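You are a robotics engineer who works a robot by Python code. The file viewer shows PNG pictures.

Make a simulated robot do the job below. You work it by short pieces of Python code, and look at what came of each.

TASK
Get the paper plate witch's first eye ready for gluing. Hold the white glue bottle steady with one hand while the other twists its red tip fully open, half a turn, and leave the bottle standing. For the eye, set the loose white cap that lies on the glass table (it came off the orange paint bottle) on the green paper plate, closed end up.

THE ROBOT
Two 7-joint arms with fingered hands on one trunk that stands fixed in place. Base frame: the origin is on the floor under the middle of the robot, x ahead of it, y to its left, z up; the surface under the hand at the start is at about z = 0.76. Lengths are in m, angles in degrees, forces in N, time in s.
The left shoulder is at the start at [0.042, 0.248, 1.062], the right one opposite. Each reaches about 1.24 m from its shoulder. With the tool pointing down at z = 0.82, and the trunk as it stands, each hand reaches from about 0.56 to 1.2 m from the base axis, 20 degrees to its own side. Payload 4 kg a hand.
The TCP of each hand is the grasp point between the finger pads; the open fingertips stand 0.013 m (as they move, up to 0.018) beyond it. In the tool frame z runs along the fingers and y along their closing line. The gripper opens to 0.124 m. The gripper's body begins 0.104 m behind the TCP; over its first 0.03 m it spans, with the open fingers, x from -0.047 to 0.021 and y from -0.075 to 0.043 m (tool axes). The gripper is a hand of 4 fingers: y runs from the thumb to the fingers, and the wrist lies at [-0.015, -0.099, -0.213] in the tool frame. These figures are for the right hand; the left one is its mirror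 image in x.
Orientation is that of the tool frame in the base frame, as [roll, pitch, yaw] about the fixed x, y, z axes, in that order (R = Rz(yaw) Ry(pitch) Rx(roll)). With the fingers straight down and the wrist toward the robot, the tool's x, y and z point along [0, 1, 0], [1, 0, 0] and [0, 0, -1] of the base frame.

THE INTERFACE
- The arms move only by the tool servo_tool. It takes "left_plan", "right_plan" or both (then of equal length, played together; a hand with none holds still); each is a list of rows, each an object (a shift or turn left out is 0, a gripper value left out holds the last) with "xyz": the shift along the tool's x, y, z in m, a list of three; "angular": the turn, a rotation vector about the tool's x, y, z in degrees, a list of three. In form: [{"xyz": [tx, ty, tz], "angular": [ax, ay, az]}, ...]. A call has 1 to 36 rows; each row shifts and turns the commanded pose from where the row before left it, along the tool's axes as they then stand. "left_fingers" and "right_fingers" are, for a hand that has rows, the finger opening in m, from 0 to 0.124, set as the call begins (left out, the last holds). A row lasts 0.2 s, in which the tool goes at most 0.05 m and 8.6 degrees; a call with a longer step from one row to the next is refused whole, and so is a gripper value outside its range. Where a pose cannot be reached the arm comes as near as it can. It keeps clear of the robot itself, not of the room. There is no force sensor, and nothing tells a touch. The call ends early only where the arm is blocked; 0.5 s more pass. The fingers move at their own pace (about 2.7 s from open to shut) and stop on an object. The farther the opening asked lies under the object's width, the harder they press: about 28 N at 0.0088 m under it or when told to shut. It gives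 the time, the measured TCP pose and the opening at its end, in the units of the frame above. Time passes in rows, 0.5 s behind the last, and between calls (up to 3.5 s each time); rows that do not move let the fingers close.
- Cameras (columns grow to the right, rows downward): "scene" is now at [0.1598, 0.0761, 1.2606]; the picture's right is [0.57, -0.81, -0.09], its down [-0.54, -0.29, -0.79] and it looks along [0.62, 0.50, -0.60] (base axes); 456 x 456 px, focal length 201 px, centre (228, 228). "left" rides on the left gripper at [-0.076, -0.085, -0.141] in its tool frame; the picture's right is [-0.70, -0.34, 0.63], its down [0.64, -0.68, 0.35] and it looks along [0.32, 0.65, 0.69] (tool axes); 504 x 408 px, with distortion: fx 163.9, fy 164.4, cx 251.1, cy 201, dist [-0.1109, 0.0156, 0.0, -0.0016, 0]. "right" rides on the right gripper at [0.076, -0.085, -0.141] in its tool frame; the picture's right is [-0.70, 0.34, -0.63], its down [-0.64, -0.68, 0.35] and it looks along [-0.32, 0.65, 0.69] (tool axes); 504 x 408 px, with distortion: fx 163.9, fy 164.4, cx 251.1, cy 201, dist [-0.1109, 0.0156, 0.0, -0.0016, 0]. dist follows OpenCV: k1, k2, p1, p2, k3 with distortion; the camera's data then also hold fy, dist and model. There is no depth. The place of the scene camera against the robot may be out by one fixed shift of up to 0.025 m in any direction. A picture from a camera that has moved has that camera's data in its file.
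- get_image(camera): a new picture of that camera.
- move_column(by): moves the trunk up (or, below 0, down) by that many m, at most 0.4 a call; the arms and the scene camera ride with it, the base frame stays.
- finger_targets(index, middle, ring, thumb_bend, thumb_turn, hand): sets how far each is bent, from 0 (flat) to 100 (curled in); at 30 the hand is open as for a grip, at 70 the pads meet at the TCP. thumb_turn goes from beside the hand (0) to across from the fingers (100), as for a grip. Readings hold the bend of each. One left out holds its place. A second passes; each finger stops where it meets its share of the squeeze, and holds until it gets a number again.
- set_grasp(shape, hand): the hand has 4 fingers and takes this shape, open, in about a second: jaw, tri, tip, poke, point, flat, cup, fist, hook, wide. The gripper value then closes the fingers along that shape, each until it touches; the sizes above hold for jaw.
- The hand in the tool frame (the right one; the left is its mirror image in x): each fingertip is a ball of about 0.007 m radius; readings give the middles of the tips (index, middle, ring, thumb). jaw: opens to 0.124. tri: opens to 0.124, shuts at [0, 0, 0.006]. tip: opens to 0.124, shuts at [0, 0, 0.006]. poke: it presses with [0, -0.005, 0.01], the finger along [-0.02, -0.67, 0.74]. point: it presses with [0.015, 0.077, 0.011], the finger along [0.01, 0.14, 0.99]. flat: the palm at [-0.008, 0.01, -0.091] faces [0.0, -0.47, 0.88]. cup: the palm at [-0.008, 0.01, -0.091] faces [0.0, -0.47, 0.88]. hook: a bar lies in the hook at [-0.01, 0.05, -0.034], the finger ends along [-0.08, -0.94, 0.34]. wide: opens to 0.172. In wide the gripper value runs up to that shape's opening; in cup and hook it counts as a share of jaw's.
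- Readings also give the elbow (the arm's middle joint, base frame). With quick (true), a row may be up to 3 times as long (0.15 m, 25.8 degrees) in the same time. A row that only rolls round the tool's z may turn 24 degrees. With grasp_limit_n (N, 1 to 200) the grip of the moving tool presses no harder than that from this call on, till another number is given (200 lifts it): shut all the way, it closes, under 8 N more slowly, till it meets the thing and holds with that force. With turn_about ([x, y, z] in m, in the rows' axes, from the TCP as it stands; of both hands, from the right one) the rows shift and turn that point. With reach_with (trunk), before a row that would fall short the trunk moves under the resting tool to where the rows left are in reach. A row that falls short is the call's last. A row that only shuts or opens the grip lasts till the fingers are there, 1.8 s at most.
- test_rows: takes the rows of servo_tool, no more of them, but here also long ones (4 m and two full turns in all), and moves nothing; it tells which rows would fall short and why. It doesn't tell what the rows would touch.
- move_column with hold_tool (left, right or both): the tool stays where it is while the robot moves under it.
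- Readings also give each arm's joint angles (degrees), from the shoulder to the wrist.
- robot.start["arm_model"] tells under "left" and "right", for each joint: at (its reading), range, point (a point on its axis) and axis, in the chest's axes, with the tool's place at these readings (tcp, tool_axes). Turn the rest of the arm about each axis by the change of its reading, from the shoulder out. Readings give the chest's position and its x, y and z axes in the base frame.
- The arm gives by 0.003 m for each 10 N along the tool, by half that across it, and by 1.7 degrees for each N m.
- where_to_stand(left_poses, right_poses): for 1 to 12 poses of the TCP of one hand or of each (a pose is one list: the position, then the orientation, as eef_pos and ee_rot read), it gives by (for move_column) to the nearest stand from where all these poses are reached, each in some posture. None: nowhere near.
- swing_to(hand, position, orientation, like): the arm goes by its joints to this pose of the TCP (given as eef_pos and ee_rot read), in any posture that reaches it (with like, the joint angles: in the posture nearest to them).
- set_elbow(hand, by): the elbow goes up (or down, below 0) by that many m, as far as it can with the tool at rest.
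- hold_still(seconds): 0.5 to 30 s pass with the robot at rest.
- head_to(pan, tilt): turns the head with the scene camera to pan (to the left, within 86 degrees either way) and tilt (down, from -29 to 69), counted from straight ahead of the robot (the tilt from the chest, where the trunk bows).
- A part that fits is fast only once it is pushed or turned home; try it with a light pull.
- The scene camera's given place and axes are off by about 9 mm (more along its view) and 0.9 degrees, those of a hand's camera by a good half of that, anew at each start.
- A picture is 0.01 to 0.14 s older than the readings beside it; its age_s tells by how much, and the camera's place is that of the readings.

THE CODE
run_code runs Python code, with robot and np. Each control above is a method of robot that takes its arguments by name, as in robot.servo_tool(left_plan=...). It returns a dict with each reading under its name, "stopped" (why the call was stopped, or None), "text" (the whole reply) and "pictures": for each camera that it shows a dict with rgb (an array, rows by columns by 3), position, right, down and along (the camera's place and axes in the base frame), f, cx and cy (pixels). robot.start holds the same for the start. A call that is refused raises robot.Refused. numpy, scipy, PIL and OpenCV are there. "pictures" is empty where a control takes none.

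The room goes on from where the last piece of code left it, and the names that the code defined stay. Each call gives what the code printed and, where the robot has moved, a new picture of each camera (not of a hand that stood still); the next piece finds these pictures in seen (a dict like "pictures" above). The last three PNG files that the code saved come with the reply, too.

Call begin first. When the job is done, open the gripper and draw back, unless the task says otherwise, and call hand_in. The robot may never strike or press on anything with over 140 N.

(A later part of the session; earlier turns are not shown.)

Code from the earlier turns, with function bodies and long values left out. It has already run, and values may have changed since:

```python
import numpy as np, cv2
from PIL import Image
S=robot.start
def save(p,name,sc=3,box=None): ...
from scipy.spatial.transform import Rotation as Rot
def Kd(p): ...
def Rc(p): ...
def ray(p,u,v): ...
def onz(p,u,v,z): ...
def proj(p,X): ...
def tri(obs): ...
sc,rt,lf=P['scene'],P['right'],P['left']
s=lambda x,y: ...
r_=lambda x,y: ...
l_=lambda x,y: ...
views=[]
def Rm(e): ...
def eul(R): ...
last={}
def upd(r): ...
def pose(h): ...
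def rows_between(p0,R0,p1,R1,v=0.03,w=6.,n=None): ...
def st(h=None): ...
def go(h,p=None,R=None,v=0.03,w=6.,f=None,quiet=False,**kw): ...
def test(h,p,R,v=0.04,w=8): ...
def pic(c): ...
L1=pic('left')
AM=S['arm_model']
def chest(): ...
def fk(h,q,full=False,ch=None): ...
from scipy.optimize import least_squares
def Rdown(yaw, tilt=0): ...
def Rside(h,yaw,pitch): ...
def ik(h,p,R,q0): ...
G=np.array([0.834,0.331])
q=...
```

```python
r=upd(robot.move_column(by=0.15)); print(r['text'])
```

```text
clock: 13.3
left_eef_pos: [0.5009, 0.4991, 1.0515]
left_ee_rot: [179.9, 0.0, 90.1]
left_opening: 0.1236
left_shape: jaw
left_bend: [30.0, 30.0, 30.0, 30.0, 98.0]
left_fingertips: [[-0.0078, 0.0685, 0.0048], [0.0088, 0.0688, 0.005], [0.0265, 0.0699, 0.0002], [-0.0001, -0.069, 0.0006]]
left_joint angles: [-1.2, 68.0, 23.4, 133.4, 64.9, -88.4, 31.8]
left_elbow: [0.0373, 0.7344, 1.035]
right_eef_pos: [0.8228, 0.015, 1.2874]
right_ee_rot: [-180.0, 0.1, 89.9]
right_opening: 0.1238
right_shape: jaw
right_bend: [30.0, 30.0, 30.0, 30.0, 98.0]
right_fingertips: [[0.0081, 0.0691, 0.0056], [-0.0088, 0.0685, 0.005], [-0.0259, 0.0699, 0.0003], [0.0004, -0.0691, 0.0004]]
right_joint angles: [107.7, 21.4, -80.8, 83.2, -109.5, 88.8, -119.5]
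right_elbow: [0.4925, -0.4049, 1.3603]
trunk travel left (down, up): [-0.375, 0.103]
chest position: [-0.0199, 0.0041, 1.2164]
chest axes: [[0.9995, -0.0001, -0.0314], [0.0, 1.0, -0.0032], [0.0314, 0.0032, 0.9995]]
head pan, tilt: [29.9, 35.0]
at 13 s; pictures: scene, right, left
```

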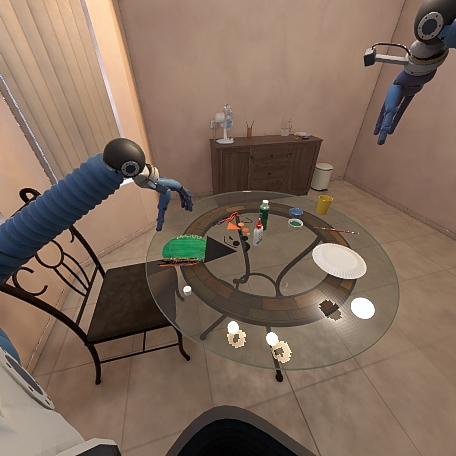

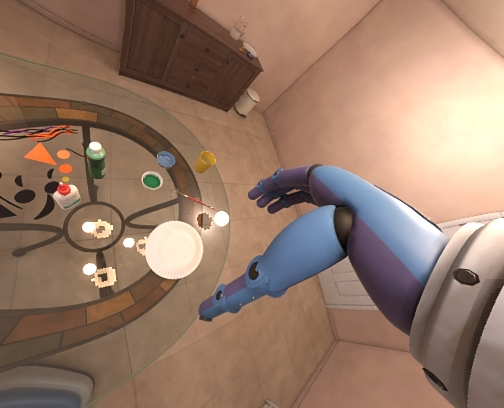

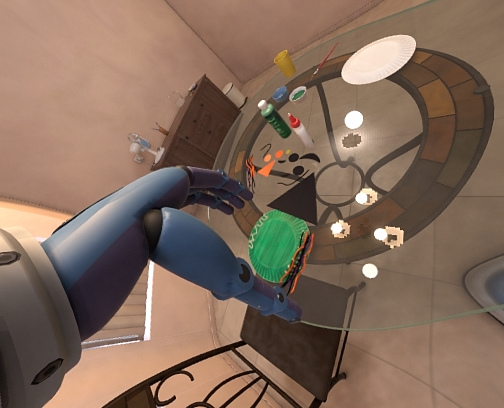

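```python
def ike(h,p,R,q0,ez):
    lo,hi=np.array(AM[h]['range']).T; q0=np.clip(q0,lo+1,hi-1)
    def f(q):
        a,b,pts,_=fk(h,q,True); return np.r_[(a-p)*100,Rot.from_matrix(b@R.T).as_rotvec()*30,(pts[3][2]-ez)*3,(q-q0)*0.0005]
    r=least_squares(f,q0,bounds=(lo+3,hi-3)); return r.x,np.linalg.norm(r.fun[:6])
print('left twist')
for rng in (range(0,141,20),range(0,-161,-20)):
    q=np.array(last['left_joint angles'])
    for yaw in rng:
        q,e=ike('left',np.r_[G,0.89],Rdown(yaw),q,1.05); print(yaw,q.round(0),round(e,2),fk('left',q,True)[2][3].round(2))
print('right hold')
for q in (np.array(last['right_joint angles']),np.array([80,5,-70,80,30,-60,90.])):
  for pit in (75,60,45,30,15):
    q,e=ike('right',np.r_[G,0.815],Rside('right',70,pit),q,1.0); print(pit,q.round(0),round(e,2),fk('right',q,True)[2][[3,5]].round(2).tolist())
print('left hold')
q=np.array(last['left_joint angles'])
for pit in (60,45,30,15):
    q,e=ike('left',np.r_[G,0.815],Rside('left',-20,pit),q,0.95); print(pit,q.round(0),round(e,2),fk('left',q,True)[2][[3,5]].round(2).tolist())
```

```text
left twist
0 [ 61.  49. -60.  94.  47. -69.  42.] 0.0 [0.34 0.62 1.05]
20 [ 63.  47. -62.  95.  39. -80.  63.] 0.0 [0.36 0.6  1.05]
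40 [ 65.  43. -63.  93.  34. -92.  80.] 0.0 [0.38 0.58 1.05]
60 [  66.   40.  -64.   89.   33. -104.   96.] 0.0 [0.4  0.56 1.05]
80 [  72.   38.  -73.   84.   42. -112.  116.] 0.01 [0.43 0.54 1.09]
100 [  85.   35.  -92.   77.   62. -112.  138.] 0.02 [0.46 0.52 1.16]
120 [  91.   32. -102.   70.   79. -112.  156.] 0.02 [0.47 0.49 1.2 ]
140 [ 103.   24. -130.   62.  110. -102.  169.] 0.11 [0.5  0.44 1.29]
0 [ 61.  49. -60.  94.  47. -69.  42.] 0.0 [0.34 0.62 1.05]
-20 [ 61.  50. -58.  91.  61. -62.  17.] 0.0 [0.34 0.62 1.05]
-40 [ 61.  49. -57.  87.  76. -61. -10.] 0.0 [0.34 0.62 1.05]
-60 [ 62.  47. -56.  81.  90. -67. -36.] 0.0 [0.36 0.61 1.05]
-80 [ 64.  43. -55.  74.  98. -78. -59.] 0.0 [0.38 0.58 1.05]
-100 [ 65.  39. -54.  67. 100. -91. -78.] 0.0 [0.4  0.55 1.05]
-120 [  67.   34.  -52.   60.   98. -105.  -95.] 0.0 [0.43 0.52 1.05]
-140 [  73.   32.  -63.   55.  101. -112. -114.] 0.01 [0.45 0.5  1.08]
-160 [  83.   31.  -87.   52.  111. -112. -135.] 0.02 [0.47 0.49 1.15]
right hold
75 [  65.  -11.  -71.   58. -161.   77.  -90.] 0.0 [[0.47, -0.11, 1.0], [0.72, 0.3, 1.02]]
60 [  66.   -4.  -78.   66. -158.   66.  -74.] 0.0 [[0.48, -0.18, 1.0], [0.7, 0.25, 0.99]]
45 [  71.    2.  -91.   71. -161.   52.  -50.] 0.01 [[0.5, -0.23, 1.03], [0.69, 0.21, 0.96]]
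30 [ 101.  -15. -144.   72. -161.   38.   22.] 2.91 [[0.51, -0.09, 1.27], [0.67, 0.21, 0.93]]
15 [ 100.  -17. -144.   72. -161.   46.   33.] 8.38 [[0.51, -0.08, 1.26], [0.65, 0.23, 0.92]]
75 [ 65. -11. -71.  58.  19. -77.  90.] 0.0 [[0.47, -0.11, 1.0], [0.72, 0.3, 1.02]]
60 [ 66.  -4. -78.  66.  22. -66. 106.] 0.0 [[0.48, -0.18, 1.0], [0.7, 0.25, 0.99]]
45 [ 67.   1. -84.  72.  16. -53. 124.] 0.0 [[0.49, -0.22, 1.0], [0.69, 0.21, 0.96]]
30 [ 67.   4. -91.  73.   2. -43. 148.] 0.0 [[0.49, -0.25, 1.0], [0.68, 0.18, 0.91]]
15 [ 60.   5. -86.  71. -22. -35. 169.] 0.01 [[0.46, -0.26, 0.95], [0.67, 0.17, 0.86]]
left hold
60 [ 47.  43. -52.  98.  14. -87. 121.] 0.0 [[0.31, 0.58, 0.95], [0.69, 0.28, 0.99]]
45 [ 44.  47. -55. 102.   6. -76. 136.] 0.0 [[0.28, 0.61, 0.95], [0.65, 0.29, 0.96]]
30 [ 41.  49. -58. 103.  -7. -67. 154.] 0.0 [[0.26, 0.62, 0.95], [0.62, 0.3, 0.91]]
15 [ 34.  48. -54. 101. -25. -60. 169.] 0.01 [[0.23, 0.61, 0.91], [0.6, 0.31, 0.86]]
at 13 s; pictures: none, as the robot has not moved
```

```python
pt=np.array([0.88,0.08,1.22]);Rt=Rside('right',65,40)
q1,e=ike('right',pt,Rt,np.array([90,5,-84,72,30,-70,110.]),1.25);print(q1,e)
q0=np.array(last['right_joint angles'])
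for t in np.linspace(0,1,9): print(fk('right',q0+(q1-q0)*t)[0].round(2),end=' ')
try:
    r=upd(robot.swing_to(hand='right',position=pt.tolist(),orientation=eul(Rt).tolist(),like=q1.tolist())); print(r['stopped']); st()
except robot.Refused as ex: print(ex)
```

```text
[ 94.7803  26.9199 -80.0974  92.5553  48.6815 -60.8402 116.808 ] 1.9001136526783947e-05
[0.82 0.01 1.29] [0.78 0.13 1.3 ] [0.75 0.2  1.37] [0.77 0.21 1.44] [0.82 0.19 1.46] [0.87 0.15 1.44] [0.9  0.13 1.37] [0.9 0.1 1.3] [0.88 0.08 1.22] None
left [0.4993 0.499  1.053 ] [180.0, 0.1, 90.1] open 0.1236 q [-1.0, 68.0, 23.4, 133.4, 65.1, -88.6, 31.8] elb [0.0387, 0.7352, 1.0357]
right [0.88   0.0796 1.2205] [-179.8, -50.1, 65.0] open 0.124 q [94.1, 27.3, -78.6, 93.5, 48.5, -61.7, 116.3] elb [0.4907, -0.4541, 1.245]
at 20 s; pictures: scene, right
```

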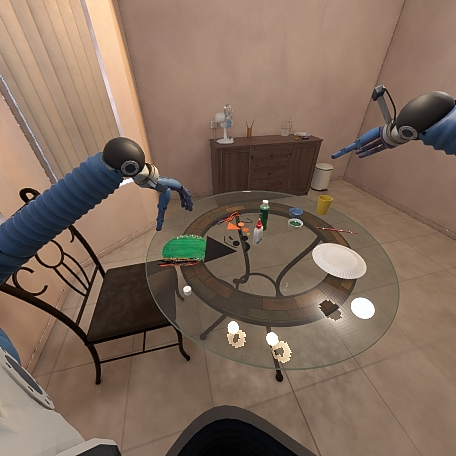

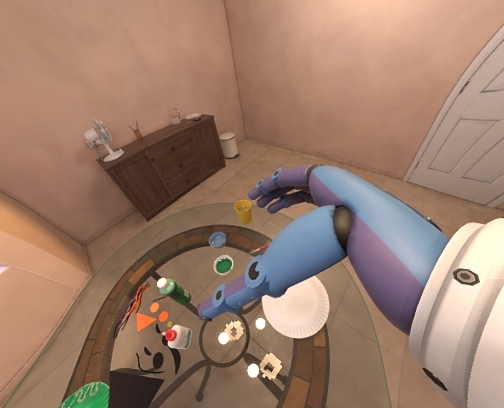

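```python
Ra=seen['right']
go('right',[0.80,0.22,0.95],Rside('right',68,30)); Rb=pic('right')
go('right',[0.80,0.24,0.86],Rside('right',68,25),v=0.02); Rc_=pic('right')
save(Rb,'a.png',2.5); save(Rc_,'b.png',2.5)
```

```text
right [0.7999 0.2204 0.95  ] [179.9, -60.0, 67.8] open 0.124 q [70.7, 19.1, -83.5, 97.2, 11.0, -54.6, 140.5] elb [0.4882, -0.3834, 1.0456]
  err [-0.0001  0.0004  0.    ] [-0.0188 -0.0463 -0.2866]
right [0.8015 0.2387 0.8592] [-179.7, -64.9, 67.9] open 0.124 q [61.8, 16.6, -82.9, 90.9, -2.6, -47.0, 147.2] elb [0.4592, -0.3642, 0.968]
  err [ 0.0015 -0.0013 -0.0008] [-0.045   0.1553  0.1718]
at 25 s; pictures: scene, right, a.png, b.png
```

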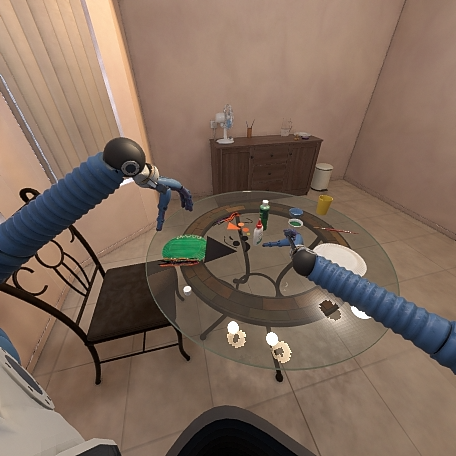

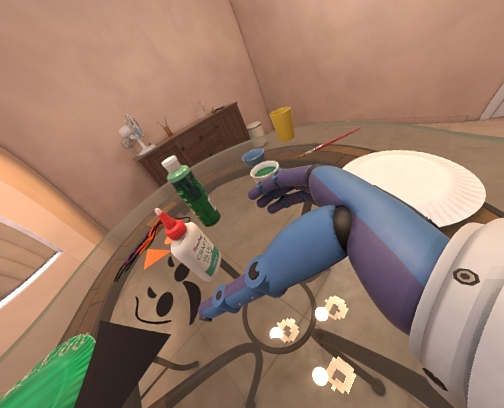

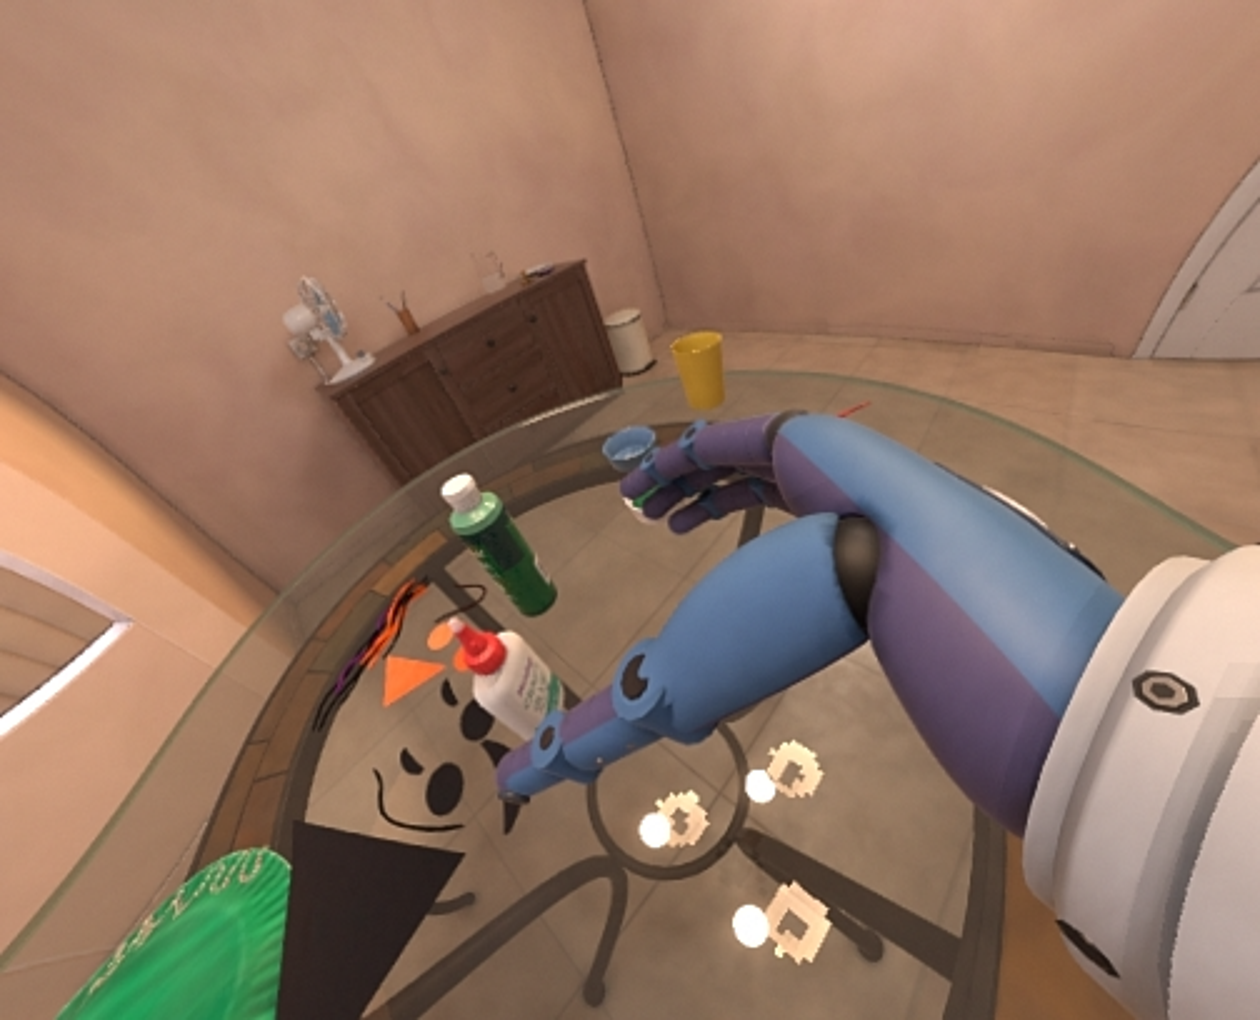

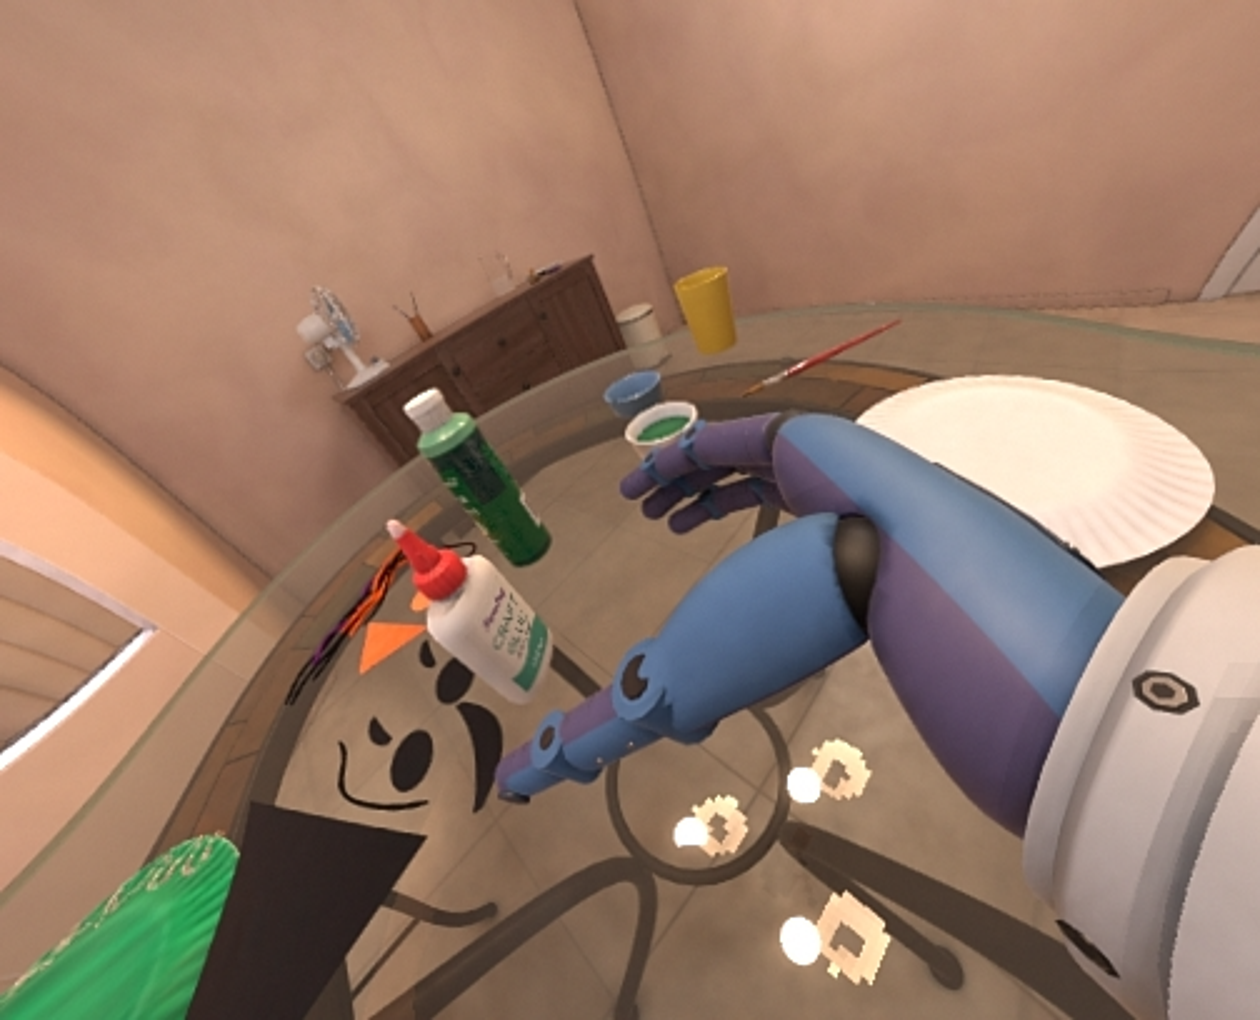

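```python
def plane_view(p,C,ex,ey,w,h,res=0.00025,grid=0.01,marks=()):
    # resample picture on the plane through C spanned by ex (right), ey (up)
    nx,ny=int(w/res),int(h/res)
    a=(np.arange(nx)-nx/2)*res;b=(ny/2-np.arange(ny))*res
    X=np.array(C)[None,None]+a[None,:,None]*np.array(ex)+b[:,None,None]*np.array(ey)
    K,d=Kd(p);Xc=(X-p['position'])@Rc(p);x=Xc[...,0]/Xc[...,2];y=Xc[...,1]/Xc[...,2];r2=x*x+y*y
    k=1+d[0]*r2+d[1]*r2*r2+d[4]*r2**3
    xd=x*k+2*d[2]*x*y+d[3]*(r2+2*x*x);yd=y*k+d[2]*(r2+2*y*y)+2*d[3]*x*y
    im=cv2.remap(p['rgb'],(K[0,0]*xd+K[0,2]).astype('f'),(K[1,1]*yd+K[1,2]).astype('f'),cv2.INTER_CUBIC).copy()
    if grid:
        for t in np.arange(-int(w/2/grid),int(w/2/grid)+1):
            u=int(round(nx/2+t*grid/res));cv2.line(im,(u,0),(u,12),(255,255,0),1);cv2.line(im,(u,ny-12),(u,ny),(255,255,0),1)
        for t in np.arange(-int(h/2/grid),int(h/2/grid)+1):
            v=int(round(ny/2-t*grid/res));cv2.line(im,(0,v),(12,v),(255,255,0),1)
            cv2.putText(im,'%.3f'%(np.array(C)@np.array(ey)+t*grid),(14,v+4),0,0.35,(255,255,0),1)
        im[::6,nx//2]=(0,255,255)
    return im
def side_view(p,C,w=0.12,h=0.18,res=0.00025,**k):
    d=np.array(C)-p['position'];d[2]=0;d/=np.linalg.norm(d)
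    return plane_view(p,C,np.array([d[1],-d[0],0]),np.array([0,0,1.]),w,h,res,**k)
def top_view(p,C,w=0.3,h=0.3,res=0.0005,**k): return plane_view(p,C,[0,-1,0],[1,0,0],w,h,res,**k)
go('left',[0.70,0.47,0.98],Rdown(-20)); La=pic('left')
go('left',[0.74,0.47,0.86],Rdown(-30),v=0.02); Lb=pic('left')
C=np.r_[G,0.84]
Image.fromarray(np.hstack([side_view(x,C) for x in (Rb,Rc_,La,Lb)])).save('a.png')
for x in (Rb,Rc_,La,Lb): print(x['position'])
```

```text
left [0.6998 0.4715 0.9799] [180.0, -0.3, 69.8] open 0.1236 q [35.3, 58.2, -17.6, 107.8, 64.3, -78.9, 6.2] elb [0.2027, 0.6828, 1.0041]
  err [-0.0002  0.0015 -0.0001] [ 0.2817 -0.1031 -0.2   ]
left [0.741  0.4674 0.8607] [-179.7, 0.1, 59.8] open 0.1236 q [32.3, 53.0, -21.6, 97.7, 66.0, -70.5, -10.4] elb [0.2095, 0.657, 0.9622]
  err [ 0.001  -0.0026  0.0007] [ 0.0639  0.3097 -0.2003]
[0.6874 0.174  1.0857]
[0.6864 0.1817 0.9872]
[0.5966 0.4286 1.1213]
[0.6297 0.4461 1.0026]
at 29 s; pictures: scene, left, a.png
```

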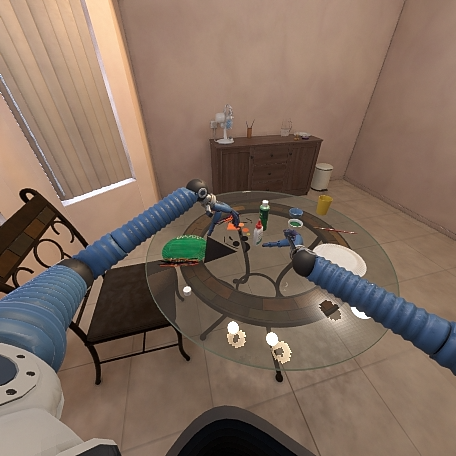

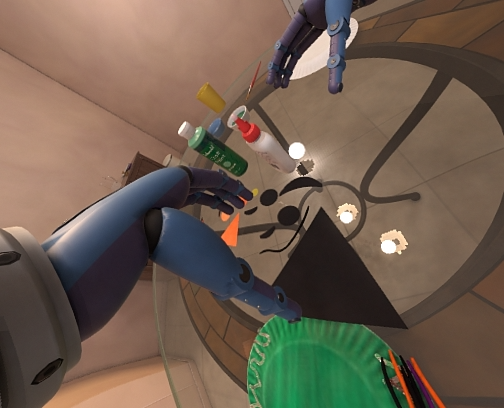

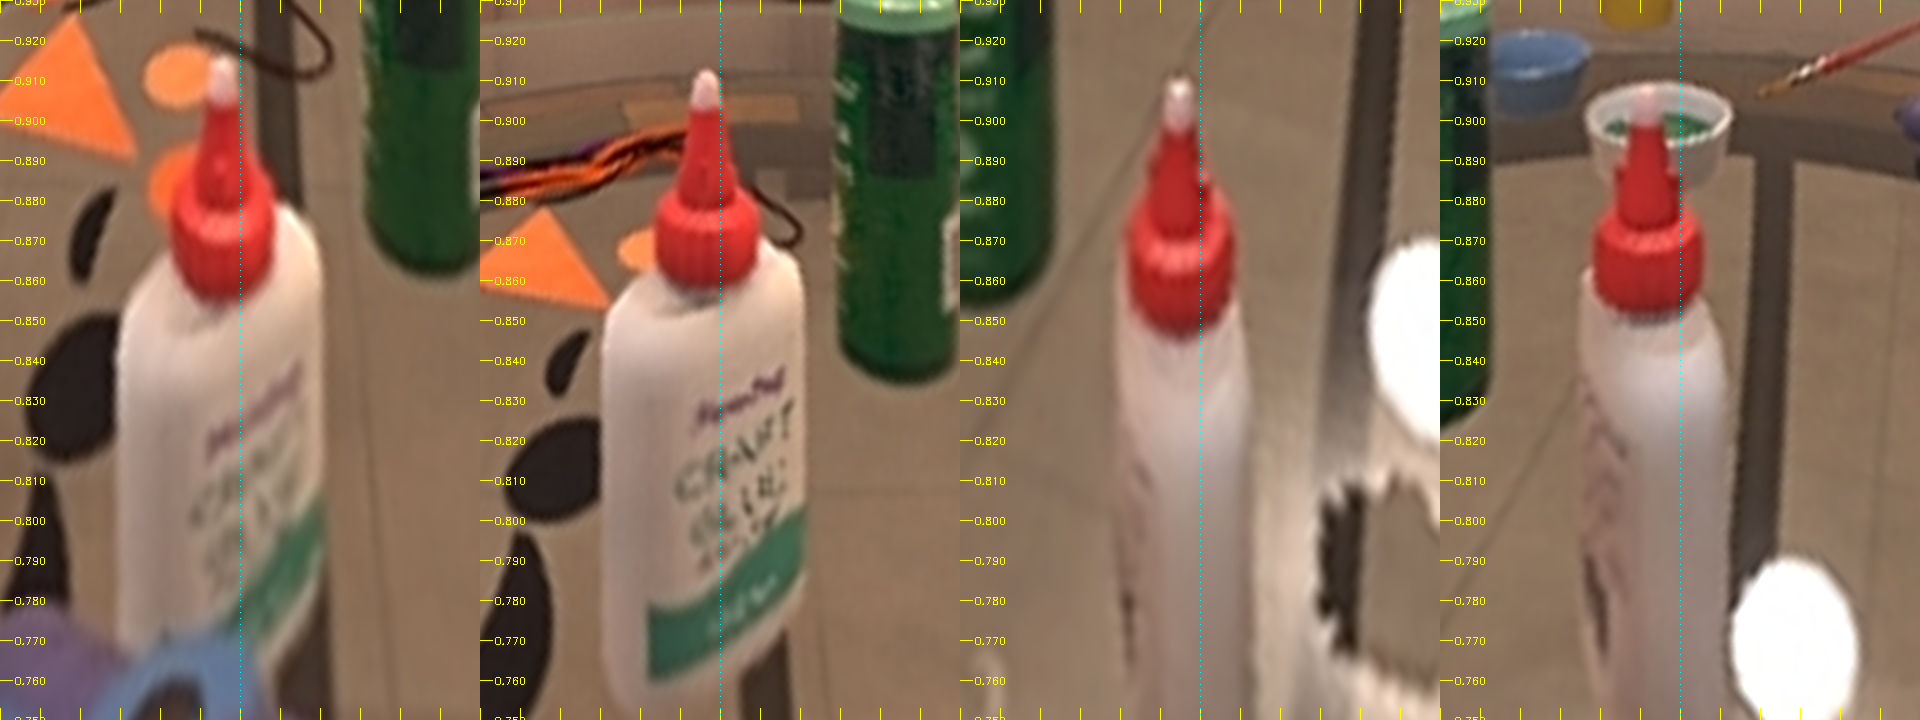

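```python
Ct=np.array([0.80,0.44,0.76])
V={'rt':rt,'Ra':Ra,'Rb':Rb,'Rc':Rc_,'lf':lf,'L1':L1,'La':La,'Lb':Lb}
T={k:top_view(p,Ct,0.3,0.36,0.0006,grid=0) for k,p in V.items()}
ks=list(T)
Image.fromarray(np.vstack([np.hstack([T[k] for k in ks[:4]]),np.hstack([T[k] for k in ks[4:]])])).save('a.png')
```

```text
at 29 s; pictures: a.png
```

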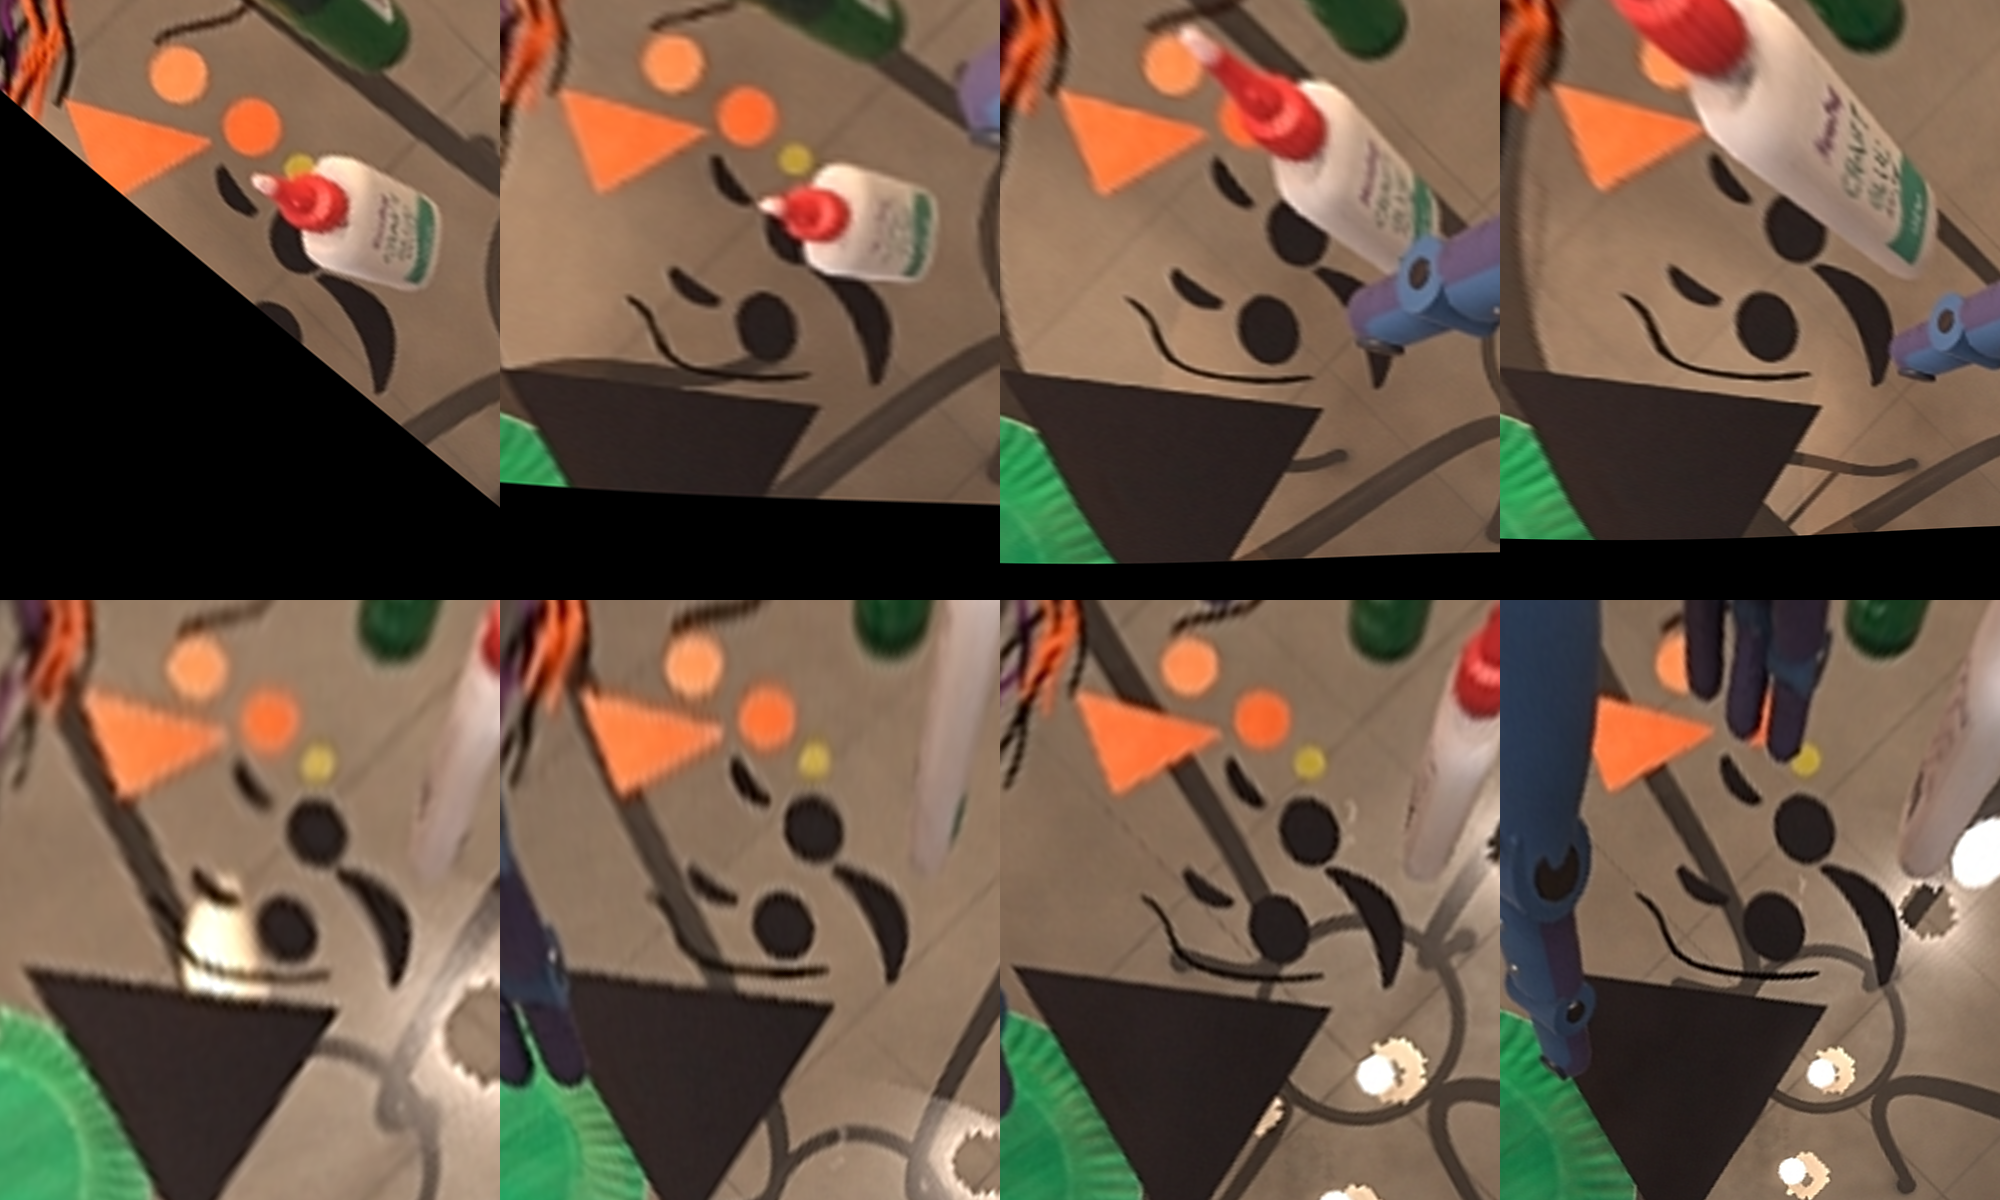

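```python
G=np.array([0.835,0.337])
go('left',[0.76,0.44,1.02],Rdown(-30))
upd(robot.set_grasp(shape='tri',hand='left'))
print(last['left_fingertips'],last['left_bend'])
LV={}
for yaw in (-30,-80,-125,20,65):
    go('left',np.r_[G,1.02],Rdown(yaw),w=8); LV[yaw]=pic('left')
Image.fromarray(np.vstack([np.hstack([LV[k]['rgb'] for k in (-125,-80,-30)]),np.hstack([LV[20]['rgb'],LV[65]['rgb'],pic('right')['rgb']])])).save('a.png')
```

```text
left [0.7585 0.4412 1.0203] [179.6, 0.0, 60.2] open 0.1236 q [46.8, 51.5, -22.5, 99.3, 68.0, -83.3, -4.4] elb [0.2793, 0.6463, 1.0077]
  err [-0.0015  0.0012  0.0003] [-0.1994 -0.3468  0.2   ]
[[-0.0087, 0.0697, 0.0052], [0.0088, 0.0688, 0.005], [0.0245, -0.011, -0.0613], [-0.0001, -0.069, 0.0006]] [30.0, 30.0, 92.0, 30.0, 98.0]
left [0.8339 0.3365 1.0208] [179.9, -0.1, 60.2] open 0.1238 q [55.5, 40.0, -30.1, 92.0, 59.9, -84.4, -1.2] elb [0.3682, 0.5676, 1.0046]
  err [-0.0011 -0.0005  0.0008] [ 0.0368 -0.1365  0.1999]
left [0.836  0.3377 1.0191] [179.6, 0.3, 9.7] open 0.1238 q [61.7, 35.9, -31.1, 75.9, 85.4, -97.7, -52.3] elb [0.4054, 0.5367, 1.0316]
  err [ 0.001   0.0007 -0.0009] [-0.4454  0.2271 -0.299 ]
left [0.8353 0.3363 1.0189] [-179.6, 0.0, -34.7] open 0.1238 q [76.4, 35.7, -55.0, 62.3, 104.3, -112.0, -92.6] elb [0.4449, 0.5265, 1.1227]
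  err [ 0.0003 -0.0007 -0.0011] [ 0.3283 -0.2286  0.3   ]
left [0.8342 0.3361 1.0204] [-179.8, -0.3, 110.1] open 0.1238 q [73.0, 47.9, -61.3, 96.9, 45.9, -88.3, 60.2] elb [0.3729, 0.6105, 1.117]
  err [-0.0008 -0.0009  0.0004] [0.2133 0.2907 0.1005]
left [0.8358 0.3378 1.0218] [-179.9, 0.1, 154.7] open 0.1238 q [75.3, 40.1, -63.2, 90.3, 38.5, -114.5, 96.5] elb [0.4214, 0.5579, 1.1157]
  err [0.0008 0.0008 0.0018] [-0.133  -0.048  -0.3001]
at 42 s; pictures: scene, left, a.png
```

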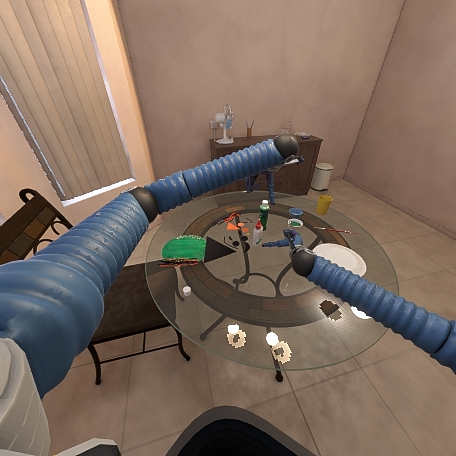

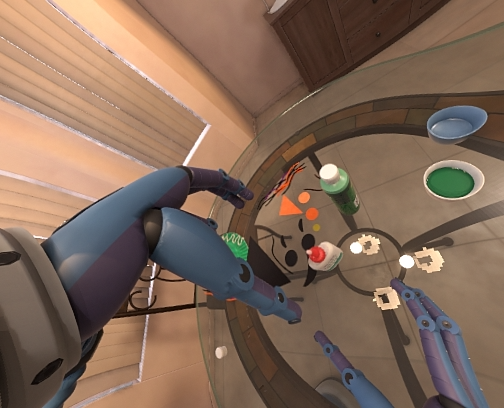

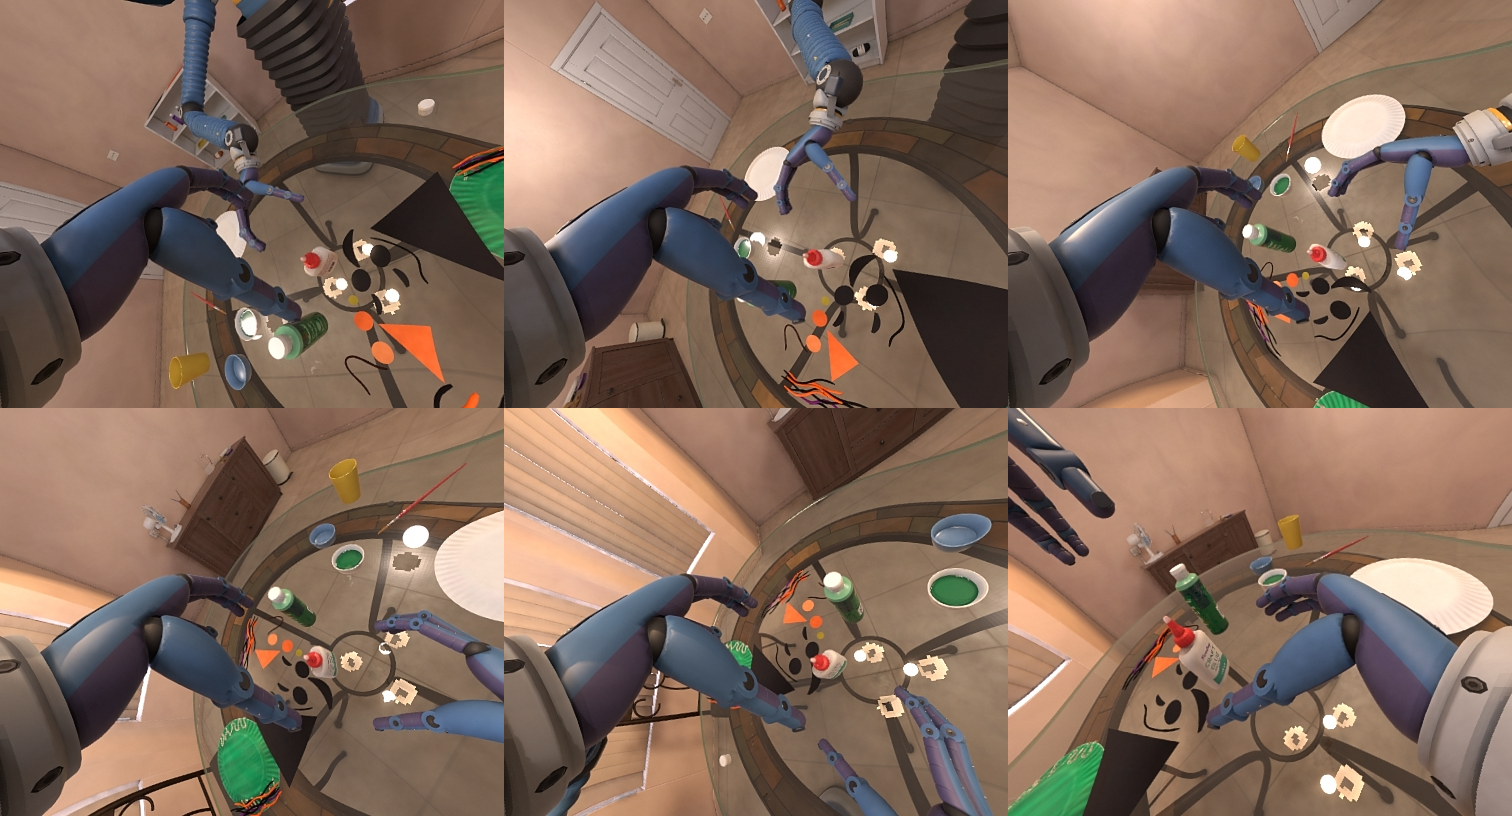

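```python
for k in LV: V['V%d'%k]=LV[k]
from scipy import ndimage as ndi
def tv2w(u,v,C=Ct,w=0.3,h=0.36,res=0.0006): return np.array([C[0]+(int(h/res)/2-v)*res,C[1]-(u-int(w/res)/2)*res,C[2]])
feat={'o1':((183,68),'or',(1900,3400)),'o2':((254,119),'or',(1900,3400)),'nose':((133,138),'or',(5500,9500)),'ye':((302,162),'ye',(450,1000)),'b1':((302,230),'bk',(2500,3900)),'b2':((274,328),'bk',(2500,3900)),'mouth':((378,315),'bk',(2800,4600)),'br1':((238,183),'bk',(700,1400)),'br2':((203,288),'bk',(700,1400))}
obs=[];ims=[]
for k,p in V.items():
    im=top_view(p,Ct,0.3,0.36,0.0006,grid=0); f=im.astype(float);R_,G_,B_=f[...,0],f[...,1],f[...,2]
    masks={'or':(R_-B_>105)&(G_>90)&(R_>200),'ye':(G_-B_>55)&(R_-G_<40),'bk':(f.max(2)<72)&(R_-B_<18)&(B_-R_<8)}
    for n,(uv,m,(a0,a1)) in feat.items():
        lab,N=ndi.label(ndi.binary_opening(masks[m],iterations=2))
        for i in range(1,N+1):
            ys,xs=np.nonzero(lab==i)
            if a0<len(ys)<a1 and np.hypot(xs.mean()-uv[0],ys.mean()-uv[1])<24:
                obs.append((k,n,proj(p,tv2w(xs.mean(),ys.mean())),len(ys))); cv2.circle(im,(int(xs.mean()),int(ys.mean())),4,(0,255,255),-1)
    ims.append(cv2.resize(im,(333,400)))
while len(ims)%5: ims.append(ims[0]*0)
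Image.fromarray(np.vstack([np.hstack(ims[i:i+5]) for i in range(0,len(ims),5)])).save('a.png')
print(list(V))
for n in feat: print(n,[(o[0],o[3]) for o in obs if o[1]==n])
Image.fromarray(np.vstack([np.hstack([top_view(V[k],np.r_[G,0.908],0.06,0.06,0.0002,grid=0) for k in ks_]) for ks_ in (['rt','Ra','Rb','La','Rc'],['V-125','V-80','V-30','V20','V65'])])).save('b.png')
```

```text
['rt', 'Ra', 'Rb', 'Rc', 'lf', 'L1', 'La', 'Lb', 'V-30', 'V-80', 'V-125', 'V20', 'V65']
o1 [('rt', 2444), ('Ra', 2439), ('Rb', 2468), ('lf', 2516), ('L1', 2391), ('La', 2259), ('V-80', 2313), ('V-125', 2316), ('V20', 2348), ('V65', 2410)]
o2 [('rt', 2408), ('Ra', 2366), ('lf', 2644), ('L1', 2414), ('La', 2195), ('V-30', 2265), ('V20', 2225), ('V65', 2203)]
nose [('rt', 6735), ('Ra', 7360), ('Rb', 7364), ('Rc', 7429), ('lf', 7370), ('L1', 6887), ('La', 6685), ('Lb', 5928), ('V-80', 6951), ('V-125', 6854), ('V20', 6984), ('V65', 7263)]
ye [('Ra', 727), ('lf', 763), ('L1', 745), ('La', 722), ('Lb', 621), ('V-30', 685), ('V-80', 697), ('V-125', 661), ('V20', 644), ('V65', 656)]
b1 [('Lb', 2692), ('V-30', 2805), ('V-80', 2974), ('V-125', 2719), ('V20', 2519)]
b2 [('La', 2927), ('Lb', 3352), ('V-30', 2744), ('V-80', 2844), ('V-125', 2513), ('V20', 2692), ('V65', 2516)]
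mouth [('Lb', 3021), ('V-80', 2804), ('V20', 3000)]
br1 [('V-80', 752)]
br2 [('Lb', 893)]
at 42 s; pictures: a.png, b.png
```

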